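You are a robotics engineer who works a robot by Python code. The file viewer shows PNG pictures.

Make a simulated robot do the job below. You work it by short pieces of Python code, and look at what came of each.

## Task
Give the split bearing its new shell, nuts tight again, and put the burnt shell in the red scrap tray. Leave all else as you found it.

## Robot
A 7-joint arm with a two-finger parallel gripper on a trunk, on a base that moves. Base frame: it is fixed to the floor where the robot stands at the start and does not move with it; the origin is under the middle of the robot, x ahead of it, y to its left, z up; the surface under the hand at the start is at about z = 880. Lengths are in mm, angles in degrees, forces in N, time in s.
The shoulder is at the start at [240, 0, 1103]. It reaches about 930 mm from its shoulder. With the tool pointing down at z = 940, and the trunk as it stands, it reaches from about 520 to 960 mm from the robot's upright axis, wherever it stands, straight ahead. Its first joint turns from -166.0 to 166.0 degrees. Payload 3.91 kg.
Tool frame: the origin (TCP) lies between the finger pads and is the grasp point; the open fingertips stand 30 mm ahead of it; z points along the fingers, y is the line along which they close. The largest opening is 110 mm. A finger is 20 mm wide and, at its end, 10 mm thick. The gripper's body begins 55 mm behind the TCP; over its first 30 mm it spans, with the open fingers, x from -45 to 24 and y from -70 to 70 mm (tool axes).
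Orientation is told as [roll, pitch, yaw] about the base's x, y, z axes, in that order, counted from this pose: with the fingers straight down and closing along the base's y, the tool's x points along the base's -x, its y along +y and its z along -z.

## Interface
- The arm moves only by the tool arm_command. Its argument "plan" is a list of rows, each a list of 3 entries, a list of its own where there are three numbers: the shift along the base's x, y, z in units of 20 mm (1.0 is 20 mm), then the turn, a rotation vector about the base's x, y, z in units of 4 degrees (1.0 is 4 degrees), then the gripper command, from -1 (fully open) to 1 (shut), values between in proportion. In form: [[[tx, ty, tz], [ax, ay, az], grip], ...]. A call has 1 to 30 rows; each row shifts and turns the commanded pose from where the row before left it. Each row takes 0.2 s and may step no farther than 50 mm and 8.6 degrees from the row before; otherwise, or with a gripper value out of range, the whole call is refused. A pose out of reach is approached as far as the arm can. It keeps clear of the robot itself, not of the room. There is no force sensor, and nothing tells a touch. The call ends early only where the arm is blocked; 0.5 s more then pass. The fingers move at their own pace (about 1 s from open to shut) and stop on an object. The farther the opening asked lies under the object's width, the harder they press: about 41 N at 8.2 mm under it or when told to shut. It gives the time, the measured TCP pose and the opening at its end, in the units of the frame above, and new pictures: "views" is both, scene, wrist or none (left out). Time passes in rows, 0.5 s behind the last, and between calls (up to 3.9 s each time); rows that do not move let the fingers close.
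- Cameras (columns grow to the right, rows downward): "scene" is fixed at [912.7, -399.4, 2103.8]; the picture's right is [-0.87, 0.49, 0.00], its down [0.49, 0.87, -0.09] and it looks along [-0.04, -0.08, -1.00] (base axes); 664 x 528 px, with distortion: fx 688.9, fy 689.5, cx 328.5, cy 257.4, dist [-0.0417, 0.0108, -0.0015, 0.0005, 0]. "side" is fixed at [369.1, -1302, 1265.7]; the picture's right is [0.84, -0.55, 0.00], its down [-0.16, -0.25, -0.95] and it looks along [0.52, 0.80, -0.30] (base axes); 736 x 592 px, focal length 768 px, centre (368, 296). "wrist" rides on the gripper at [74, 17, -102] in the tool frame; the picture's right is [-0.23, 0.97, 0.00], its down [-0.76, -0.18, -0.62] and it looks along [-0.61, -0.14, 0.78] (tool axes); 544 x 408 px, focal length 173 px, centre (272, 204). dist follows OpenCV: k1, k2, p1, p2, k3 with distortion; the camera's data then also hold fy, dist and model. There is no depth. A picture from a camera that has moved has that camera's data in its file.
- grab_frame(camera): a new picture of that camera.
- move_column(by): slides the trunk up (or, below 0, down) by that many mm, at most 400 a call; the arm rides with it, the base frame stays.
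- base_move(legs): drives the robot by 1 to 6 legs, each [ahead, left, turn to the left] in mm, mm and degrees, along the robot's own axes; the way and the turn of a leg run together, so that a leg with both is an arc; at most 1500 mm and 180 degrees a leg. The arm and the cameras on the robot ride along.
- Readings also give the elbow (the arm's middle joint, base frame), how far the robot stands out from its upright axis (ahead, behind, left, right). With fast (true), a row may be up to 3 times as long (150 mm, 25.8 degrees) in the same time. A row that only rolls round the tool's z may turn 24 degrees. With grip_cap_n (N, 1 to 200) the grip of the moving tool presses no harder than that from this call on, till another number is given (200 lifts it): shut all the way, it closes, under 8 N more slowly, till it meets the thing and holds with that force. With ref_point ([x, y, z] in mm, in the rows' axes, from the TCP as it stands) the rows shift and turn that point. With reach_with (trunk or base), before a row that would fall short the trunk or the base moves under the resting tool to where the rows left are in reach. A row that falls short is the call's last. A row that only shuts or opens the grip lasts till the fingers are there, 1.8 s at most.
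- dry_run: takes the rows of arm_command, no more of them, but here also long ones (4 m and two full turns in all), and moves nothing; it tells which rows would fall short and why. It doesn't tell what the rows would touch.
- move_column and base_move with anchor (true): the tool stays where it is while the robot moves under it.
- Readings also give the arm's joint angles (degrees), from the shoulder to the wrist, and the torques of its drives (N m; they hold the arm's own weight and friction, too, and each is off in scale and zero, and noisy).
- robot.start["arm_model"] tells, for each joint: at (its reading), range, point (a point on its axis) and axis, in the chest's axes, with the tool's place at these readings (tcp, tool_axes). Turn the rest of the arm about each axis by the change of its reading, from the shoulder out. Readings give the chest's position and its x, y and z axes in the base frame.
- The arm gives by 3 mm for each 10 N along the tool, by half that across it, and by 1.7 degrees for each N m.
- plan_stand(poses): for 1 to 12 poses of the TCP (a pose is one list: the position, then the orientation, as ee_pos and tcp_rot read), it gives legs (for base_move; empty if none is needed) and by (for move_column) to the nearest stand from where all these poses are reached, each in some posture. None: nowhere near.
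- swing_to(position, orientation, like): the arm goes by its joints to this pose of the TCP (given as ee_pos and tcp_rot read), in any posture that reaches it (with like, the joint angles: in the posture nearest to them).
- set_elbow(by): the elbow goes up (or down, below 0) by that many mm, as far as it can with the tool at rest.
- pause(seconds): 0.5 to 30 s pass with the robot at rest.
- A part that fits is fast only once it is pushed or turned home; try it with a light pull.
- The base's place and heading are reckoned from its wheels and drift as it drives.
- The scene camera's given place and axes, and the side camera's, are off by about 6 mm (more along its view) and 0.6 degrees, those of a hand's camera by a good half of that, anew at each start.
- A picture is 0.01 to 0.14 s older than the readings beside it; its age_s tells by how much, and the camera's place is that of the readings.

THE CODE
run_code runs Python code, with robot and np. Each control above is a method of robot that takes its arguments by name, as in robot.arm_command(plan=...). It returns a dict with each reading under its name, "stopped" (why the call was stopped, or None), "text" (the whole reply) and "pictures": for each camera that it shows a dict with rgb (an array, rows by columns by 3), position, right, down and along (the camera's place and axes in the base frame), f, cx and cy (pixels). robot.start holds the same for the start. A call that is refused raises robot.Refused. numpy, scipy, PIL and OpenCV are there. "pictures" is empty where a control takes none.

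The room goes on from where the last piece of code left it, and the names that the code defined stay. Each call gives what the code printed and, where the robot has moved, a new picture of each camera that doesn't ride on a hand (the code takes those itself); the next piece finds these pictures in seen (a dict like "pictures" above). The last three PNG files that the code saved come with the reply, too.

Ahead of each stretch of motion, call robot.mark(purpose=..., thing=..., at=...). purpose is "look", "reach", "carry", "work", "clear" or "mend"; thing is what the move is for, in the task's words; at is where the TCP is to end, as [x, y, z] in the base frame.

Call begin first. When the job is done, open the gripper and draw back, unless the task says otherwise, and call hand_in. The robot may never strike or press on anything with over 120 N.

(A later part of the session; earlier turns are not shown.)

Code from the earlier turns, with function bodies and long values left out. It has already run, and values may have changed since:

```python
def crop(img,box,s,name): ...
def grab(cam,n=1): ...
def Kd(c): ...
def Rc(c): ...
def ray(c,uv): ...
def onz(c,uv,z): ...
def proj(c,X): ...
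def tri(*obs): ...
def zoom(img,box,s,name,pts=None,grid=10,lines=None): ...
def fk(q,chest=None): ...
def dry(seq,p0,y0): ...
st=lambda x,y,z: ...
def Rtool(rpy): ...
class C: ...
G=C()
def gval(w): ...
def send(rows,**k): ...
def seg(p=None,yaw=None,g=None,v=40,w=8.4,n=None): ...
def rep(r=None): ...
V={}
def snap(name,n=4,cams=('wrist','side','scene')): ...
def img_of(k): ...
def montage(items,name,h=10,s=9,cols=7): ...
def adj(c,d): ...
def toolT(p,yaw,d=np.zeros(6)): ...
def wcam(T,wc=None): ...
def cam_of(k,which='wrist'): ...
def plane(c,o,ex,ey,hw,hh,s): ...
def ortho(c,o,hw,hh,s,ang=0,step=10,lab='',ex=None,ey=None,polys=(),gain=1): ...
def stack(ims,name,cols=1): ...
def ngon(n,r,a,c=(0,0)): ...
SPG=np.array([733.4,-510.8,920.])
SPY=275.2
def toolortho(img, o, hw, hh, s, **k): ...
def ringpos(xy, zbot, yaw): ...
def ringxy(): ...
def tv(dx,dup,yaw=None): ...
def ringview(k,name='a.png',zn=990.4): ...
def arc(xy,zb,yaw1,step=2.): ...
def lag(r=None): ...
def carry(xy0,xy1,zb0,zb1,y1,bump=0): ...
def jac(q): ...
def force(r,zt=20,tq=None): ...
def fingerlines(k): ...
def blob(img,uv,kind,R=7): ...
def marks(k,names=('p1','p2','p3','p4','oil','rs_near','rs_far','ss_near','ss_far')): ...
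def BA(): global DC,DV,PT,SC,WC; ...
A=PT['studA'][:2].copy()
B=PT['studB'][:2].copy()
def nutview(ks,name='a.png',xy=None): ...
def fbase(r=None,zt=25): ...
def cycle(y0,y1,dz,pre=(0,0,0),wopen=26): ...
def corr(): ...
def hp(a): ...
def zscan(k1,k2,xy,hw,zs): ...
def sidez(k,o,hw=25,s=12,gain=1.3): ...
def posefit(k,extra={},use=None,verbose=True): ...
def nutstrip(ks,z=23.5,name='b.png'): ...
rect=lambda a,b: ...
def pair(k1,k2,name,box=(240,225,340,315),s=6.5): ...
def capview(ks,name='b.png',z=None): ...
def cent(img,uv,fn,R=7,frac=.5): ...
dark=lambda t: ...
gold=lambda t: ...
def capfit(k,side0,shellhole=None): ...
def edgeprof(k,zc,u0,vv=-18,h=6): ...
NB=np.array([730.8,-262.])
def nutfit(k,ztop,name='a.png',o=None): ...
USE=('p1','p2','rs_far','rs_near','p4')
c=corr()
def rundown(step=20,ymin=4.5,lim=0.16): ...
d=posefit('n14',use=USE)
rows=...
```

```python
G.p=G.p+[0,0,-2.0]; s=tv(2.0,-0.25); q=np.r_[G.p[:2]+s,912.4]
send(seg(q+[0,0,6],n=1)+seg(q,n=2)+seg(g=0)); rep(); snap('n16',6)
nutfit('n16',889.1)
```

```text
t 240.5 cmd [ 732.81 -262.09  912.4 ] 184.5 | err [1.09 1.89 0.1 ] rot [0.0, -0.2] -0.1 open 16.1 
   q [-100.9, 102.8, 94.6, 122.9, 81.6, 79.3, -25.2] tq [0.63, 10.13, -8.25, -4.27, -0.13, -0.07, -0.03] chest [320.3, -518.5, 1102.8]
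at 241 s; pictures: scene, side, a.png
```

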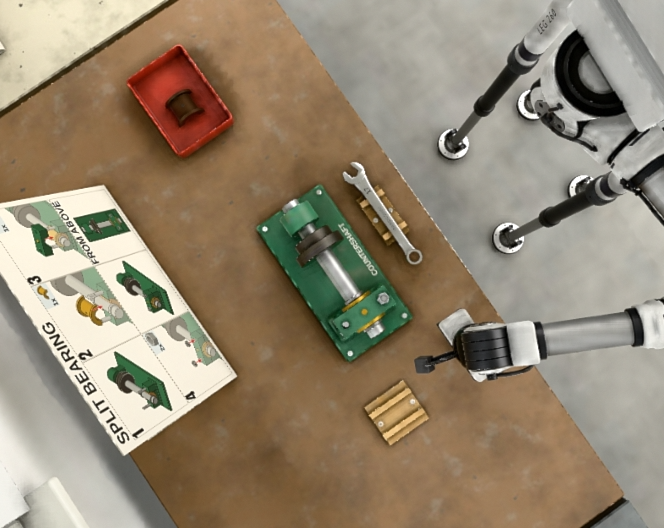

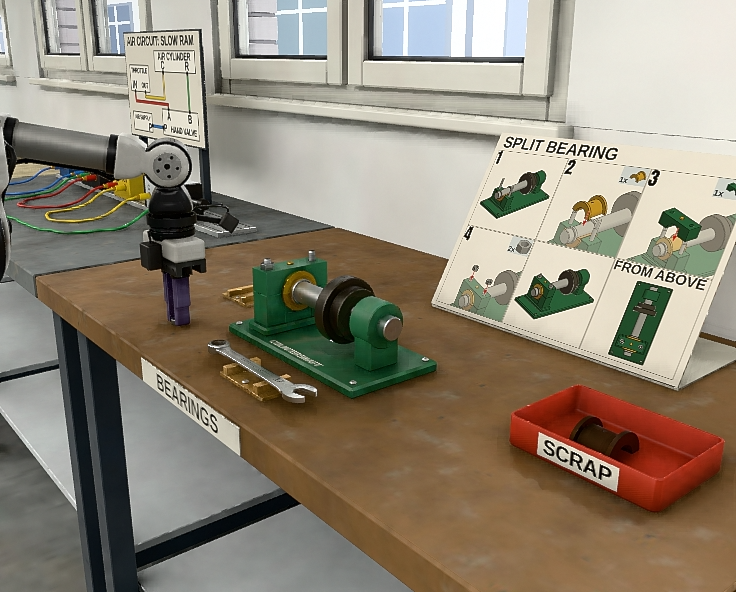

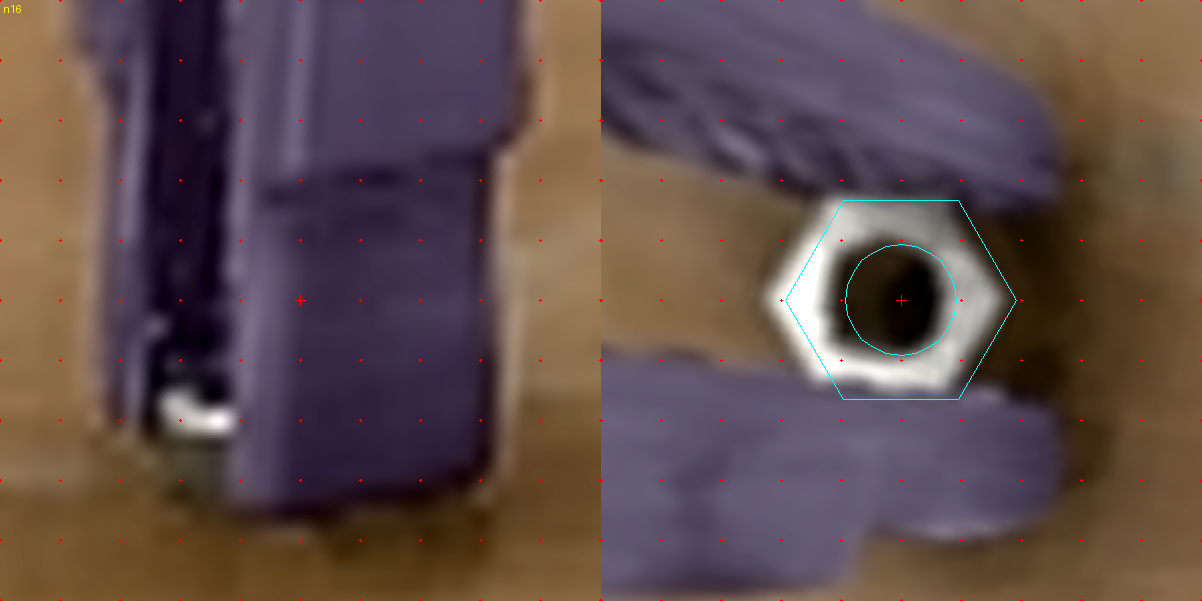

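```python
G.p=G.p+[0.4,1.2,0]
ECC=-1.35
def nutpos(xy,z,yaw,e): return np.r_[np.array(xy)-tv(e,0,yaw),z]
robot.mark(purpose='carry',thing='far nut onto its stud',at=[B[0],B[1],1020])
rows=seg(G.p+[0,0,20],n=1)+seg([750,-275,1010],205,w=24,n=2)+seg([855,-355,1048],280,w=24,n=4)+seg(nutpos(B,1042,304.5,ECC),304.5,n=2)+seg(nutpos(B,1031,304.5,ECC),n=2)
send(rows,fast=True); rep(); snap('n17',8)
for k in('n17','b6','b5','b4','b3'): print(k,V[k]['p']+posefit(k,use=USE,verbose=False)[:3],list(marks(k,USE)))
nutview(['b5','b6','n17'],xy=B); nutstrip(['b5','b6','n17'],name='c.png')
stack([toolortho(V[k]['wrist']['rgb'],[0,0.55,V[k]['p'][2]-982.3],40,35,6,step=5,gain=1.2,lab=k,polys=[ngon(24,5.7,0)]) for k in('b6','n17')],'b.png',2)
```

```text
t 243.1 cmd [ 888.81 -385.51 1031.  ] 304.5 | err [-1.01 -0.29  1.2 ] rot [0.1, 0.0] -0.1 open 16.0 
   q [-69.9, 110.1, 86.1, 102.8, 69.7, 89.2, -158.0] tq [1.02, 11.68, -8.04, -6.91, -0.09, -0.16, 0.02] chest [320.7, -517.9, 1103.4]
n17 [ 887.67 -386.23 1031.81] ['p1', 'p2', 'rs_far']
b6 [ 888.85 -386.04 1025.72] ['p1', 'p2', 'rs_far']
b5 [ 889.02 -385.99 1020.48] ['p1', 'p2', 'rs_far']
b4 [ 889.1  -387.26 1019.34] ['p1', 'p2', 'rs_far']
b3 [ 889.26 -387.09 1018.07] ['p1', 'p2', 'rs_far']
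at 243 s; pictures: scene, side, a.png, c.png, b.png
```

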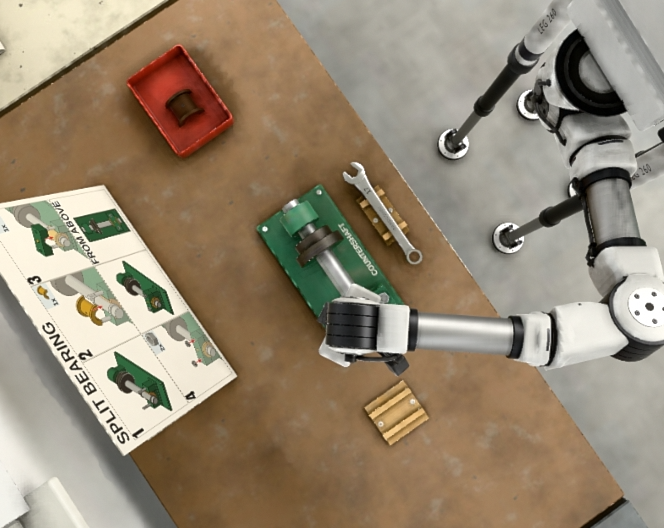

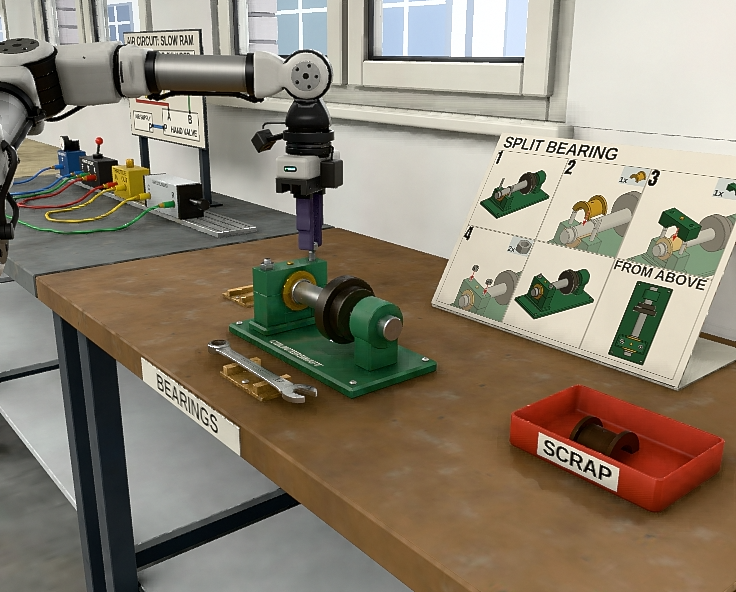

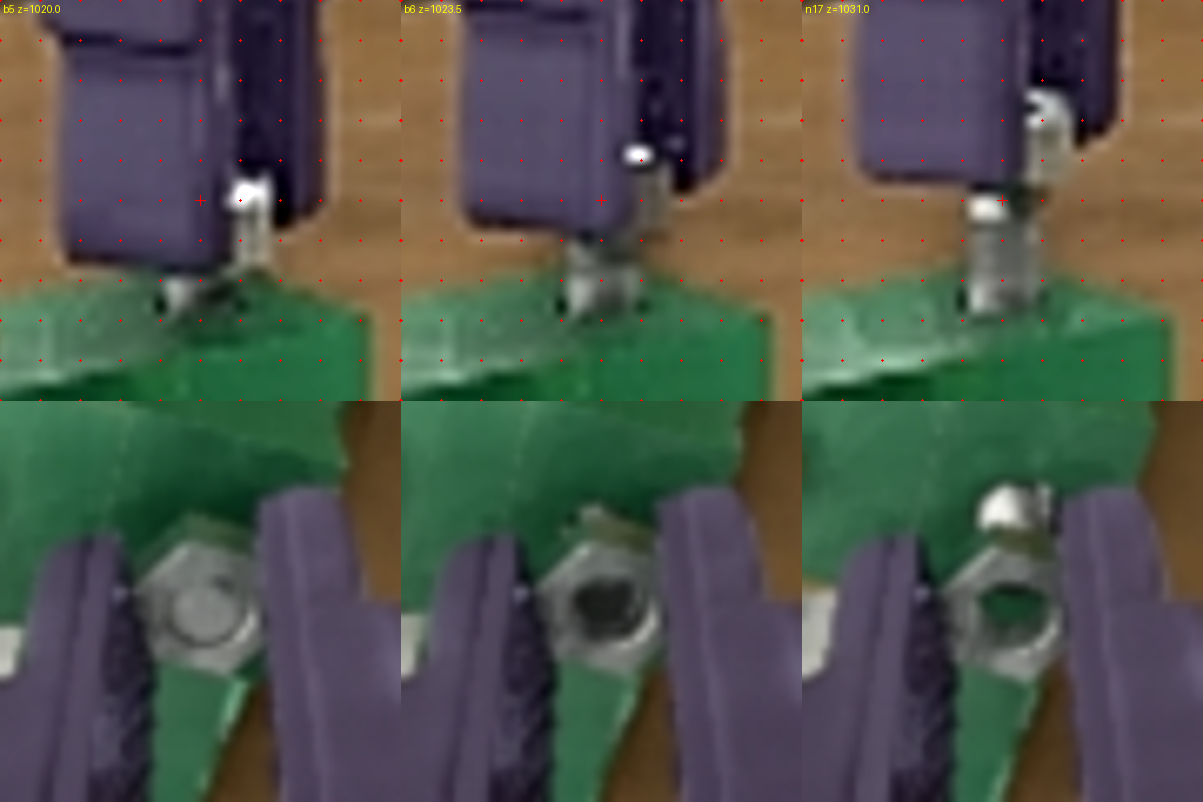

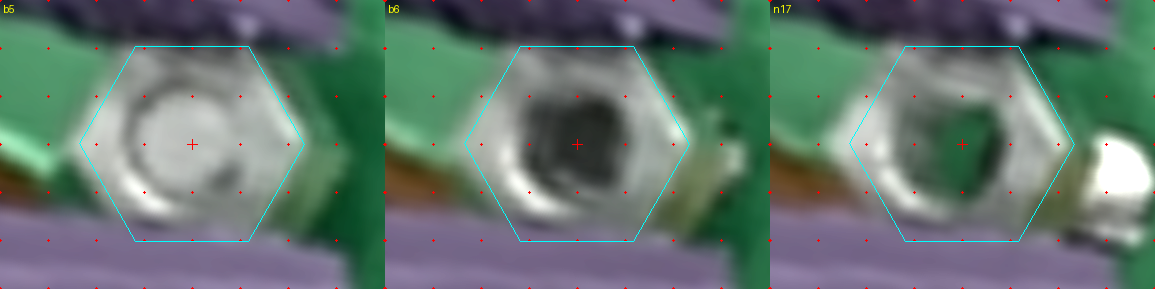

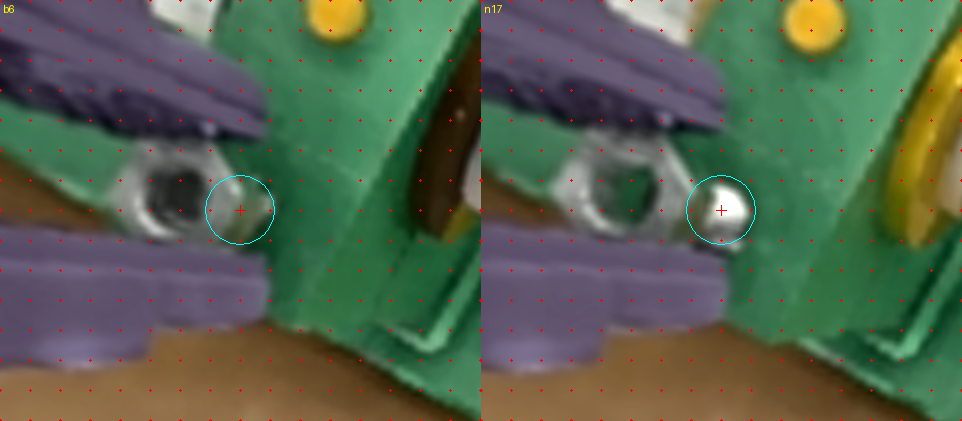

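```python
G.p=G.p+[-0.9,0.1,0.9]; ECC=-1.1
B0=G.p[:2]+[0.9,-0.1]+tv(ECC,0)
send(seg(nutpos(B0,1029,304.5,ECC),n=1)+seg(nutpos(B0,1019.3,304.5,ECC),n=5)); rep(); print(fbase()); snap('n18',6,('wrist','side')); print(V['n18']['p']+posefit('n18',use=USE)[:3])
nutview(['b5','n18'],xy=B); nutstrip(['b5','n18'])
```

```text
t 244.4 cmd [ 888.81 -385.51 1019.3 ] 304.5 | err [0.29 0.01 1.9 ] rot [0.1, 0.0] -0.1 open 16.2 
   q [-69.8, 109.4, 87.1, 103.2, 70.6, 88.3, -158.2] tq [1.54, 11.26, -8.8, -6.34, -0.37, -0.47, -0.07] chest [320.6, -517.7, 1103.4]
(array([ 0.62, -1.98]), np.float64(0.02995689924172399))
n18 offset [-0.5  -0.17  1.86  0.04  0.08 -0.09] reading [ 0.29  0.01  1.9   0.1   0.   -0.1 ] ['p1', 'p2', 'rs_far'] [-0.   0.2  0.  -0.1 -0.2 -0.2]
[ 888.31 -385.68 1021.16]
at 244 s; pictures: scene, side, a.png, b.png
```

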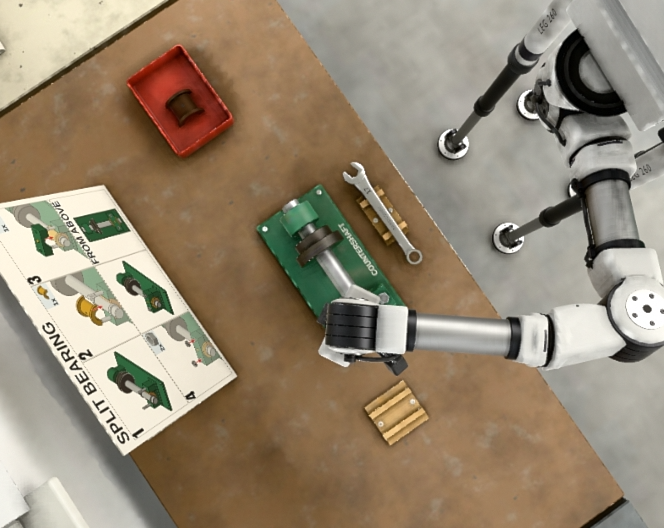

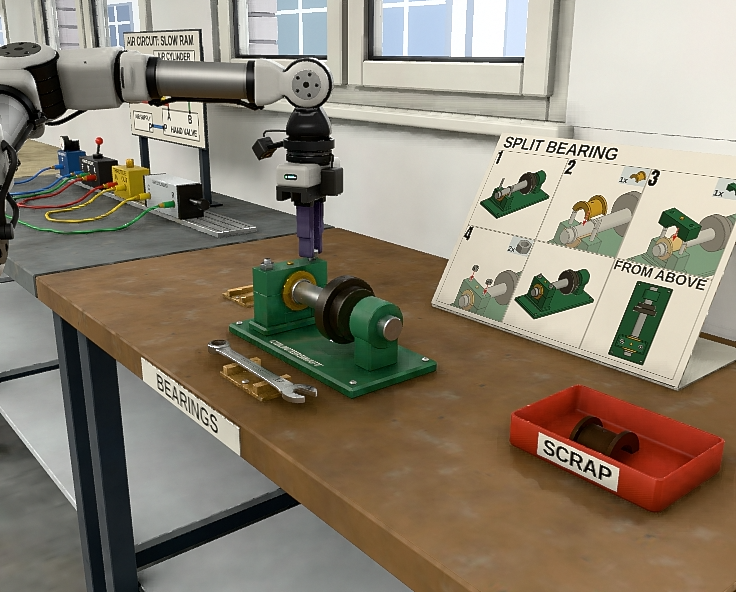

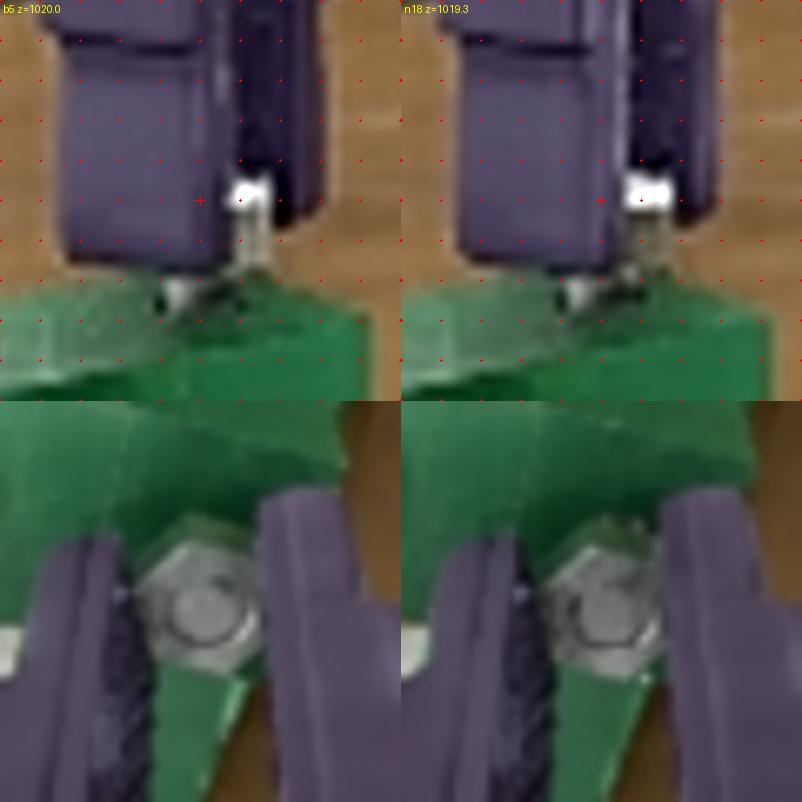

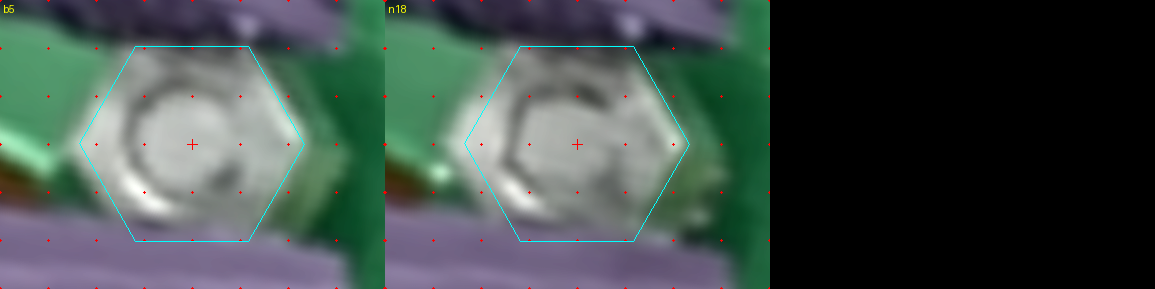

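```python
robot.mark(purpose='work',thing='screw the far nut on',at=[B[0],B[1],1014.5])
rows=seg(G.p+[0,0,-1.6],n=1); z0=G.p[2]
for i in range(1,14):
    y=304.5-300*i/13; rows+=seg(nutpos(B0,z0-1.25*i/13,y,ECC),y,n=1)
send(rows,fast=True); rep(); print(fbase()); snap('n19',6,('wrist','side')); print(V['n19']['p']+posefit('n19',use=USE)[:3])
nutview(['n8','n19']); nutstrip(['n8','n19'])
```

```text
t 247.6 cmd [ 888.33 -386.5  1016.45] 4.5 | err [0.77 0.   3.35] rot [-0.1, 0.1] 0.4 open 15.9 
   q [-68.0, 97.5, 77.9, 103.1, 79.6, 100.0, 138.2] tq [2.16, 10.88, -6.98, -4.54, 0.33, -0.95, 0.03] chest [319.6, -519.4, 1102.4]
(array([ 4.04, -0.79]), np.float64(-0.07008396517232228))
n19 offset [-0.37 -0.75  3.14 -0.13  0.12  0.42] reading [ 0.77  0.    3.35 -0.1   0.1   0.4 ] ['p1', 'p2'] [-0.3 -0.   0.1 -0.2]
[ 887.96 -387.25 1019.59]
at 248 s; pictures: scene, side, a.png, b.png
```

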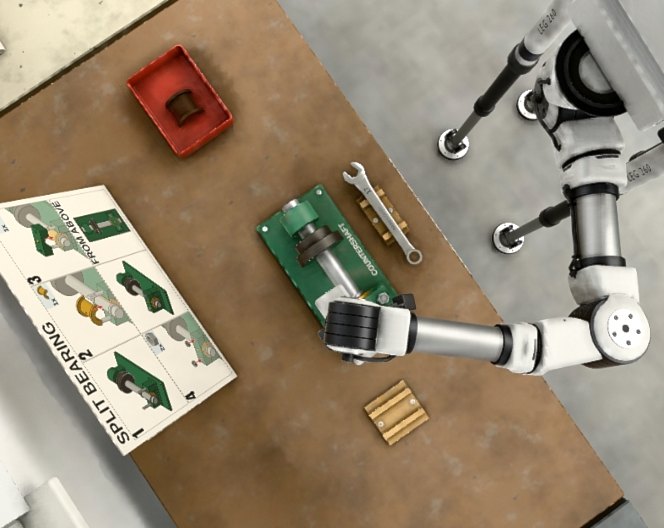

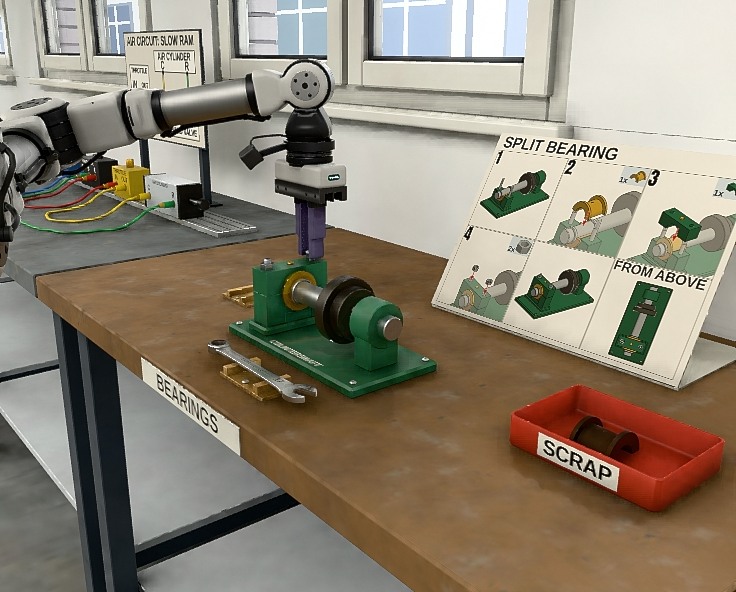

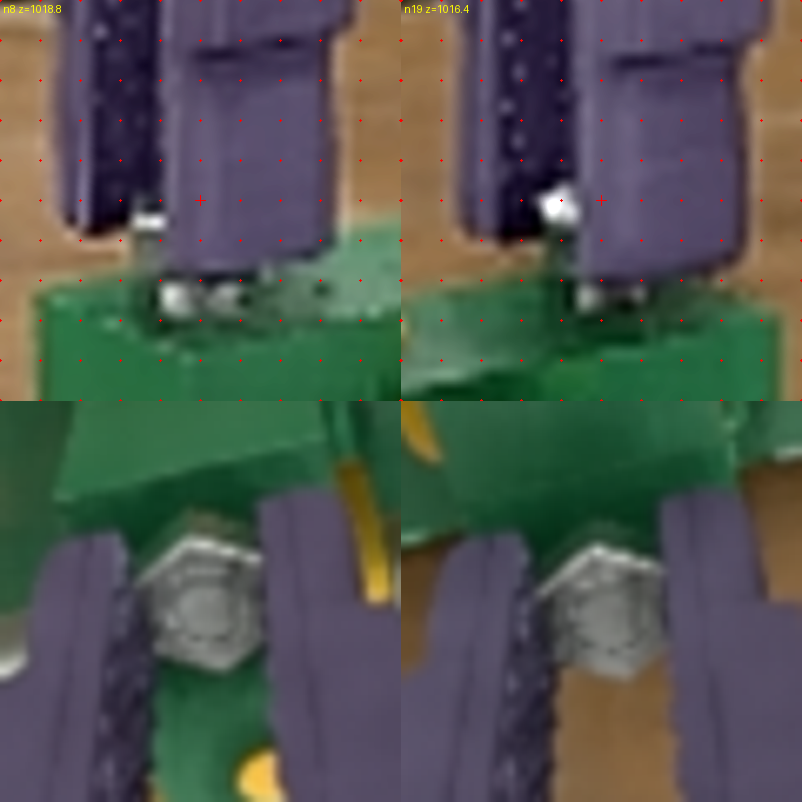

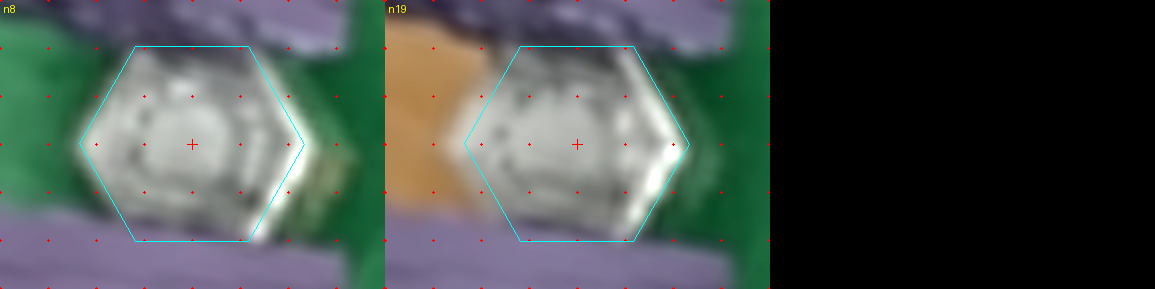

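```python
dxy=B0+[-0.5,0.1]-G.p[:2]
cycle(304.5,4.5,-1.25,pre=(dxy[0],dxy[1],1.5)); snap('n20',4,('wrist','side')); print(V['n20']['p']+posefit('n20',use=USE,verbose=False)[:3])
c=corr(); cycle(304.5,4.5,-1.25,pre=(c[0]*.5,c[1]*.5,0)); snap('n21',4,('wrist','side')); print(V['n21']['p']+posefit('n21',use=USE,verbose=False)[:3])
nutview(['n19','n20','n21'],xy=B); nutstrip(['n8','n9','n10','n19','n20','n21'])
```

```text
t 254.5 cmd [ 888.93 -386.32 1016.7 ] err [ 1.27 -1.08 -0.1 ] yaw err -0.2 open 15.9 F [-0.75 -0.65] M -0.0 q7 138.9 tq [12.93, -8.67, -4.28]
[ 888.76 -387.37 1016.52]
t 261.7 cmd [ 888.97 -386.28 1015.45] err [-0.77 -0.02 -1.75] yaw err 0.0 open 15.9 F [-1.03  0.37] M -0.05 q7 138.7 tq [12.1, -9.02, -4.96]
[ 888.37 -386.95 1014.21]
at 262 s; pictures: scene, side, a.png, b.png
```

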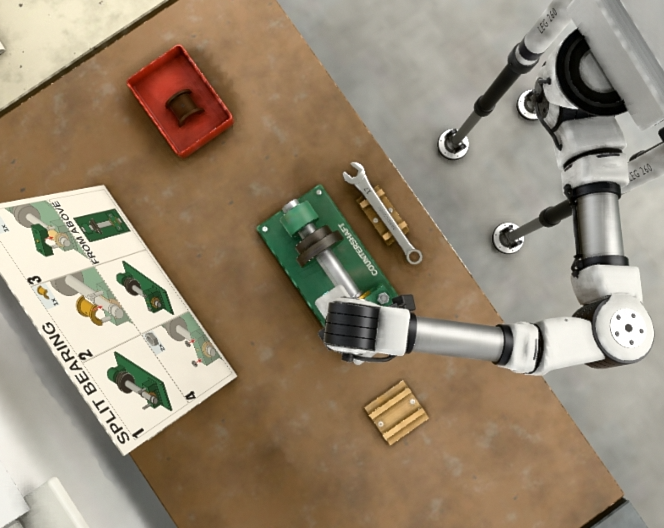

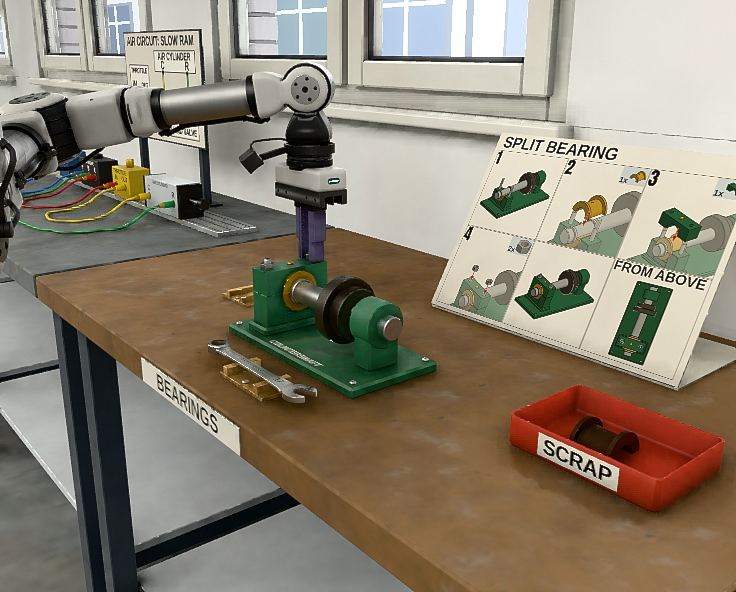

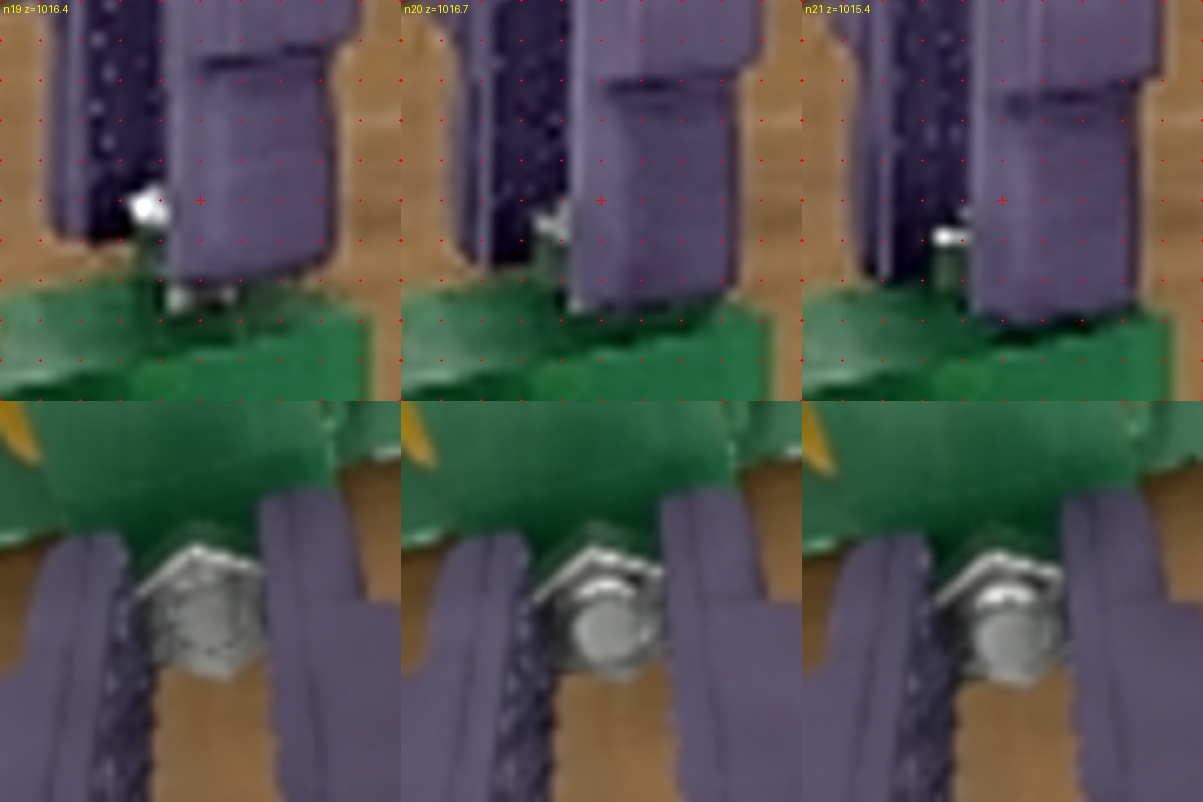

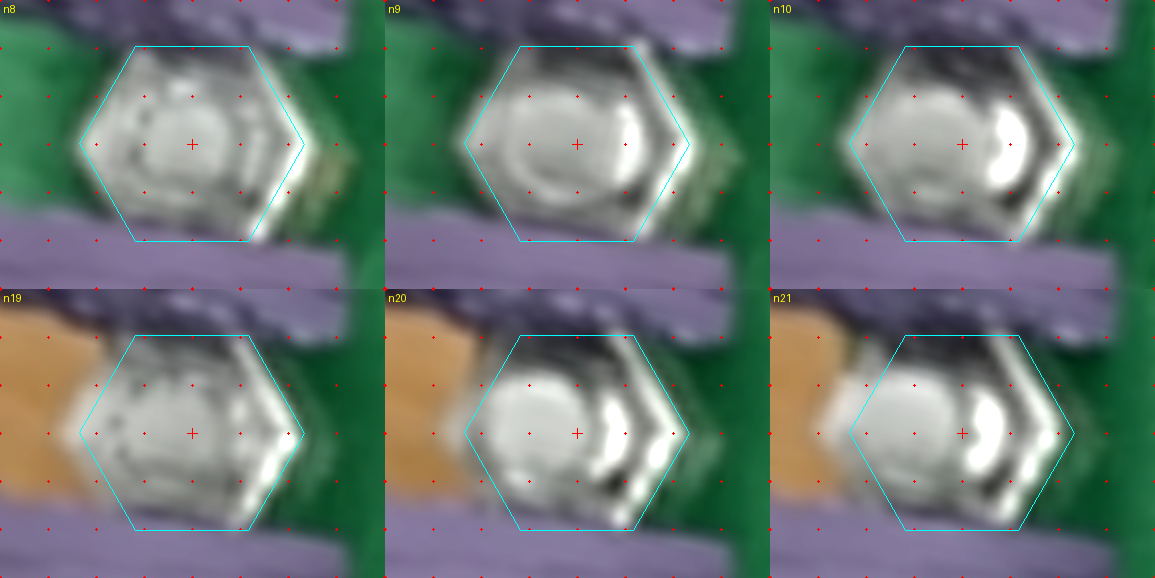

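```python
c=corr(); cycle(304.5,4.5,-1.25,pre=(0.4,0,2.6)); snap('n22',4,('wrist','side')); p_=V['n22']['p']+posefit('n22',use=USE,verbose=False)[:3]; print(p_)
c=corr(); cycle(304.5,104.5,-0.83,pre=(c[0]*.5,c[1]*.5,float(np.clip(1015.6-p_[2],-1,1.5)))); snap('n23',4,('wrist','side'))
f,m=fbase()
if m>-0.16 and G.r['opening']<16.5: print(rundown())
snap('n24',4); nutview(['n22','n23','n24'],xy=B); nutstrip(['n11','n12','n13','n22','n23','n24'])
```

```text
t 268.6 cmd [ 889.37 -386.28 1016.8 ] err [-0.87 -1.12  0.  ] yaw err 0.1 open 15.9 F [-1.03  0.8 ] M -0.04 q7 138.9 tq [11.16, -7.45, -4.65]
[ 889.23 -387.36 1016.89]
t 274.7 cmd [ 889.42 -386.32 1014.97] err [ 1.08 -1.28 -0.27] yaw err 0.3 open 15.9 F [-3.59  3.68] M -0.02 q7 38.3 tq [12.08, -8.25, -4.55]
t 275.4 yaw 84.5 err 0.0 open 15.9 M -0.05 F [-3.56  3.72]
t 276.0 yaw 64.5 err 0.3 open 15.9 M -0.08 F [-1.38  2.86]
t 276.7 yaw 44.5 err 0.9 open 16.2 M -0.4 F [-1.32  4.38]
True
at 277 s; pictures: scene, side, a.png, b.png
```

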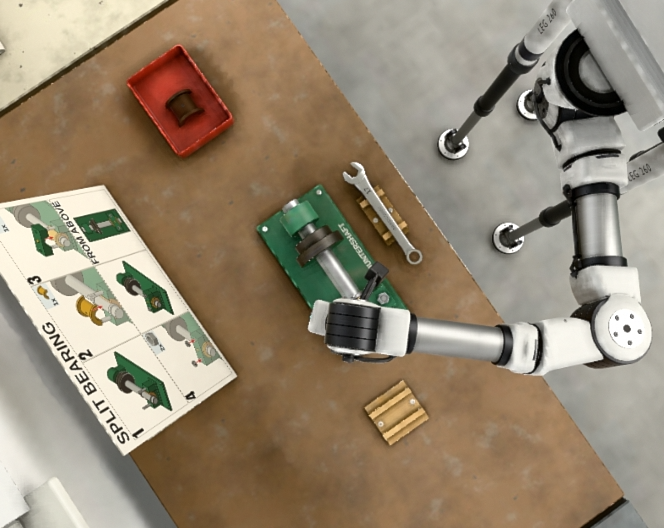

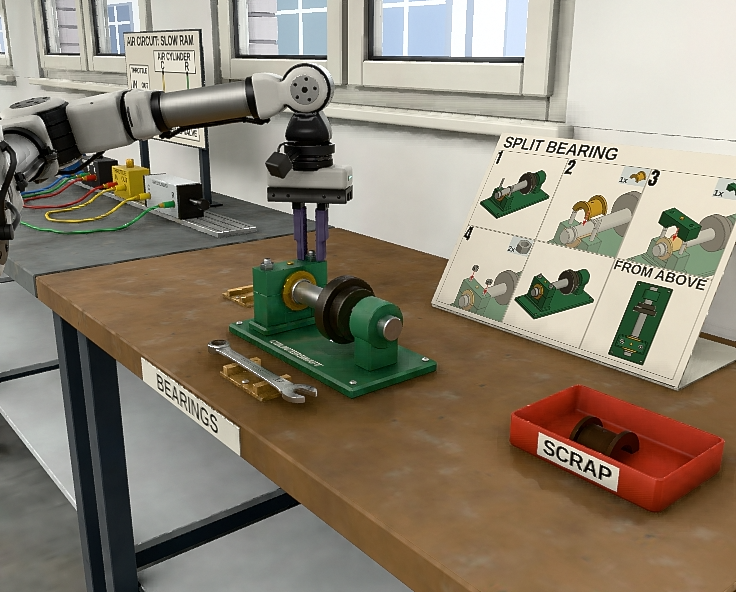

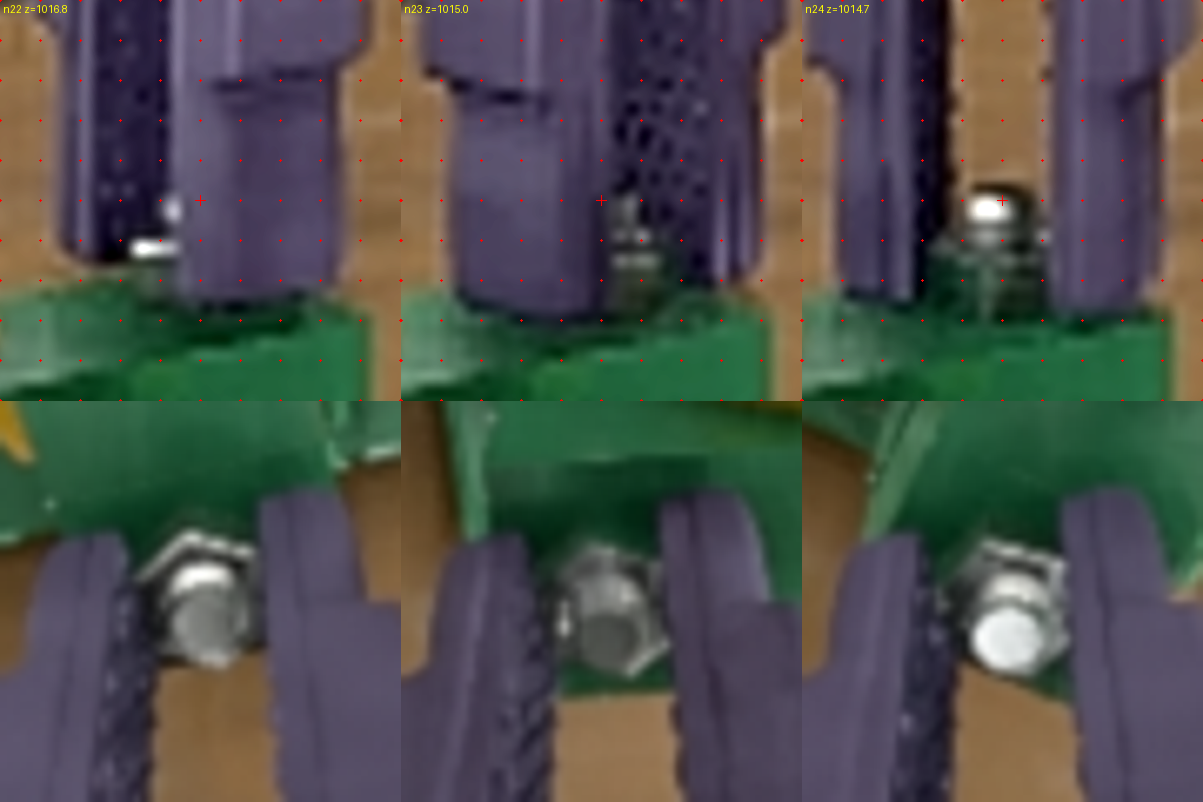

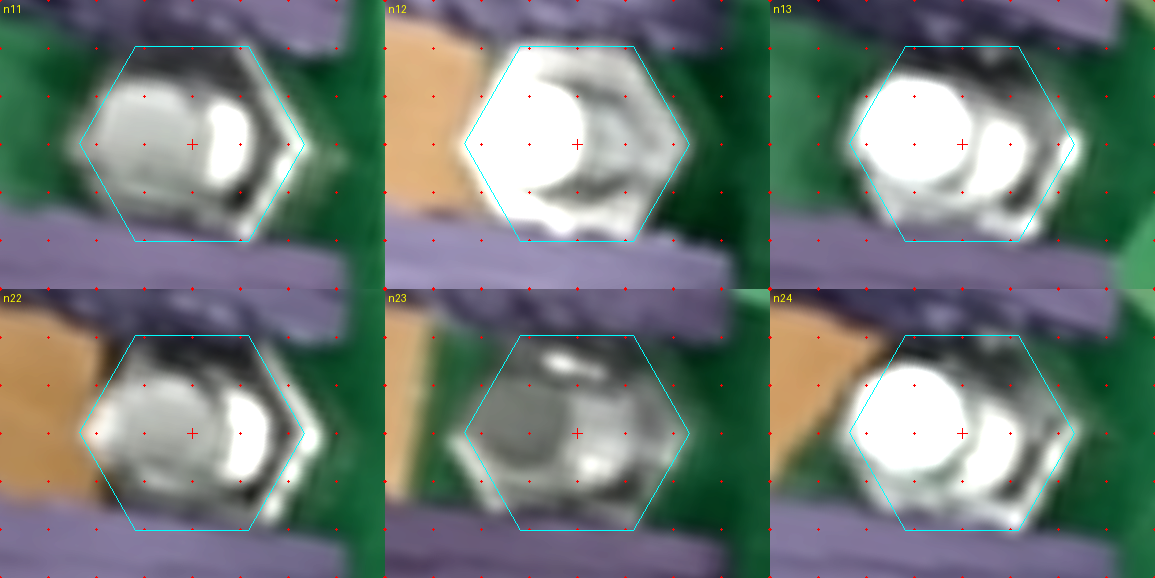

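```python
robot.mark(purpose='clear',thing='far nut',at=[B[0],B[1],1040])
send(seg(g=30)); snap('n25',6); d=posefit('n25',use=USE)
G.p=G.p+d[:3]*.7
robot.mark(purpose='reach',thing='spanner',at=list(SPG))
rows=seg(G.p+[0,0,22],n=1)+seg([860,-410,1050],92,34,w=24,n=2)+seg([760,-490,1045],215,w=24,n=6)+seg([735,-509,1000],268,w=24,n=3)+seg([SPG[0],SPG[1],945],SPY,n=2)
send(rows,fast=True); rep(); snap('w0',6); posefit('w0')
stack([toolortho(V[k]['wrist']['rgb'],[20,0.55,V[k]['p'][2]-902],85,25,7,step=10,lab=k,polys=[ngon(12,9.5,0,(62,0))]) for k in('v5','w0')]+[ortho(cam_of('n25','scene'),[733.4,-510.8,902],110,25,5,ang=95.2)],'a.png')
stack([ortho(cam_of('w0','scene'),[P_[0],P_[1],990.5],15,15,14,step=5,polys=[ngon(6,9.8,45)]) for P_ in(A,B)],'b.png',2)
zoom(V['w0']['side'],(190,290,330,415),8,'c.png',lines=fingerlines('w0'))
```

```text
n25 offset [-0.32 -0.68 -0.52 -0.05  0.    0.05] reading [-0.32 -0.68 -0.52 -0.1   0.    0.1 ] [] []
t 280.5 cmd [ 733.4 -510.8  945. ] 275.2 | err [-1.3  0.5 -2.1] rot [-0.1, 0.1] 0.1 open 34.3 
   q [-72.9, 107.9, 87.8, 139.4, 76.5, 78.0, -160.9] tq [-0.21, 8.98, -7.2, -4.81, -0.12, -0.13, 0.02] chest [321.0, -518.8, 1104.9]
w0 offset [-0.59  0.3  -2.07 -0.06  0.02  0.06] reading [-1.3  0.5 -2.1 -0.1  0.1  0.1] ['rs_near'] [0.1 0. ]
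at 281 s; pictures: scene, side, a.png, b.png, c.png
```

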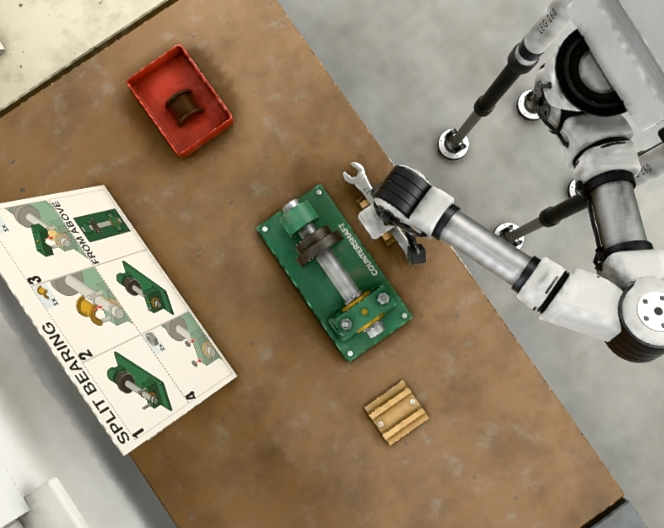

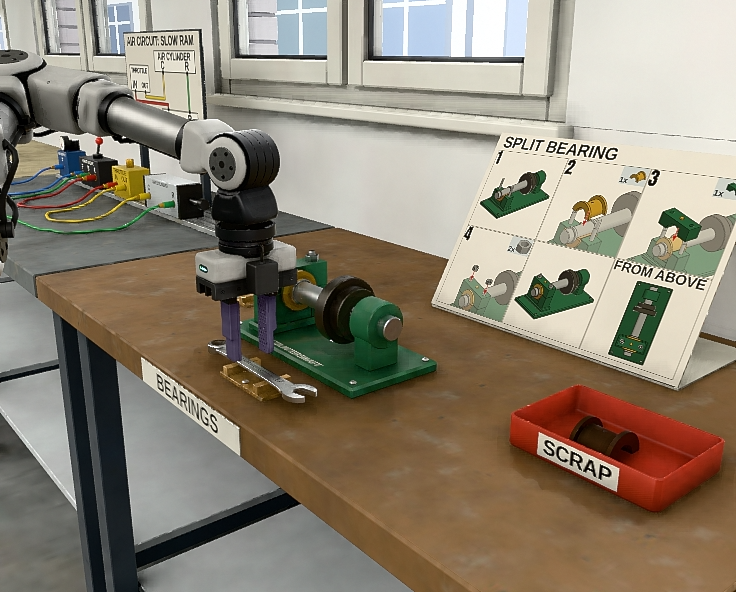

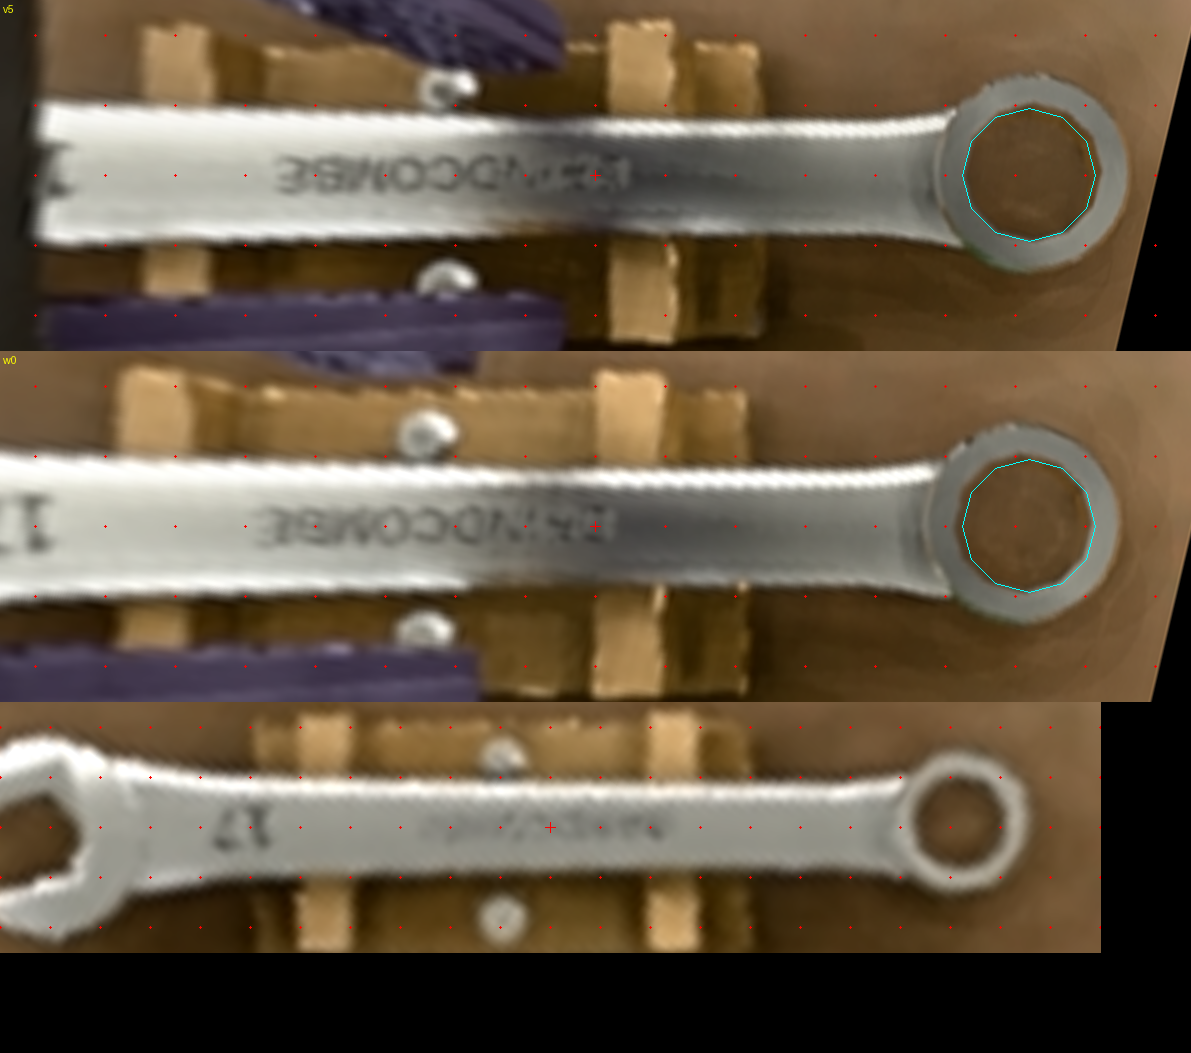

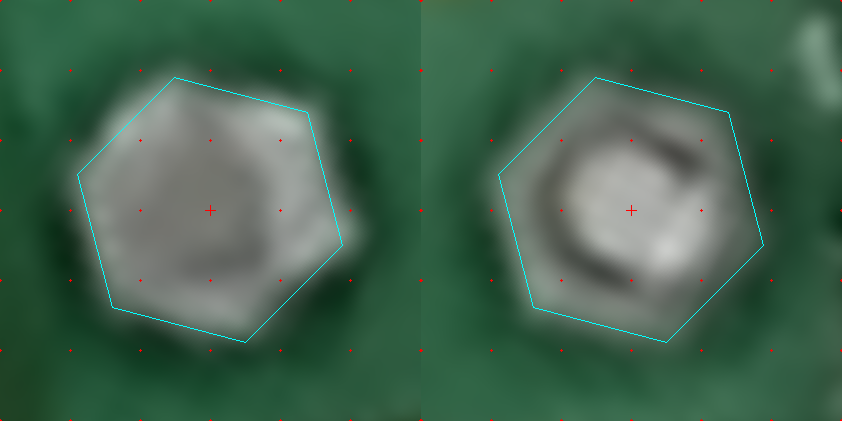

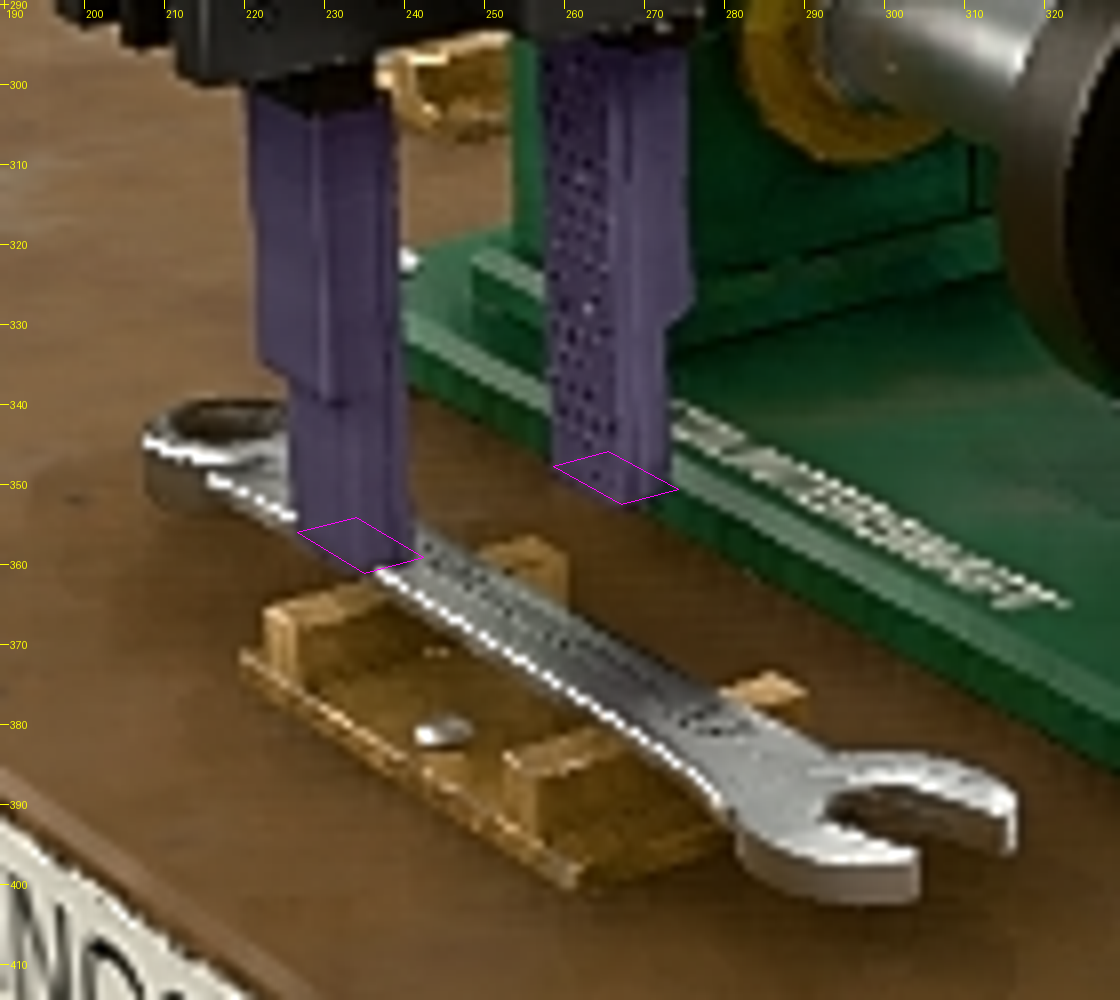

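```python
G.p=G.p+[0,0,-1.7]; q=np.r_[G.p[:2]+tv(-1.2,0.2),920.]; SPG2=q.copy()
send(seg(q+[0,0,8],n=1)+seg(q,n=2)+seg(g=0)); rep(); snap('w1',6); posefit('w1')
stack([toolortho(V[k]['wrist']['rgb'],[82,0.5,16],15,15,20,step=5,polys=[ngon(12,9.4,0,(0.1,0))],lab=k) for k in('v6','w1')],'a.png',2); pair('v6','w1','b.png',box=(195,310,325,410),s=5)
```

```text
t 282.1 cmd [ 733.31 -512.01  920.  ] 275.2 | err [-0.51  0.71  1.9 ] rot [0.1, 0.1] -0.1 open 16.6 
   q [-71.7, 106.8, 91.8, 139.8, 80.3, 76.2, -162.0] tq [0.58, 8.14, -6.6, -4.44, -0.14, -0.03, 0.05] chest [321.0, -518.8, 1104.9]
w1 offset [-0.51  0.71  1.9   0.05  0.05 -0.05] reading [-0.51  0.71  1.9   0.1   0.1  -0.1 ] [] []
at 282 s; pictures: scene, side, a.png, t.png, b.png
```

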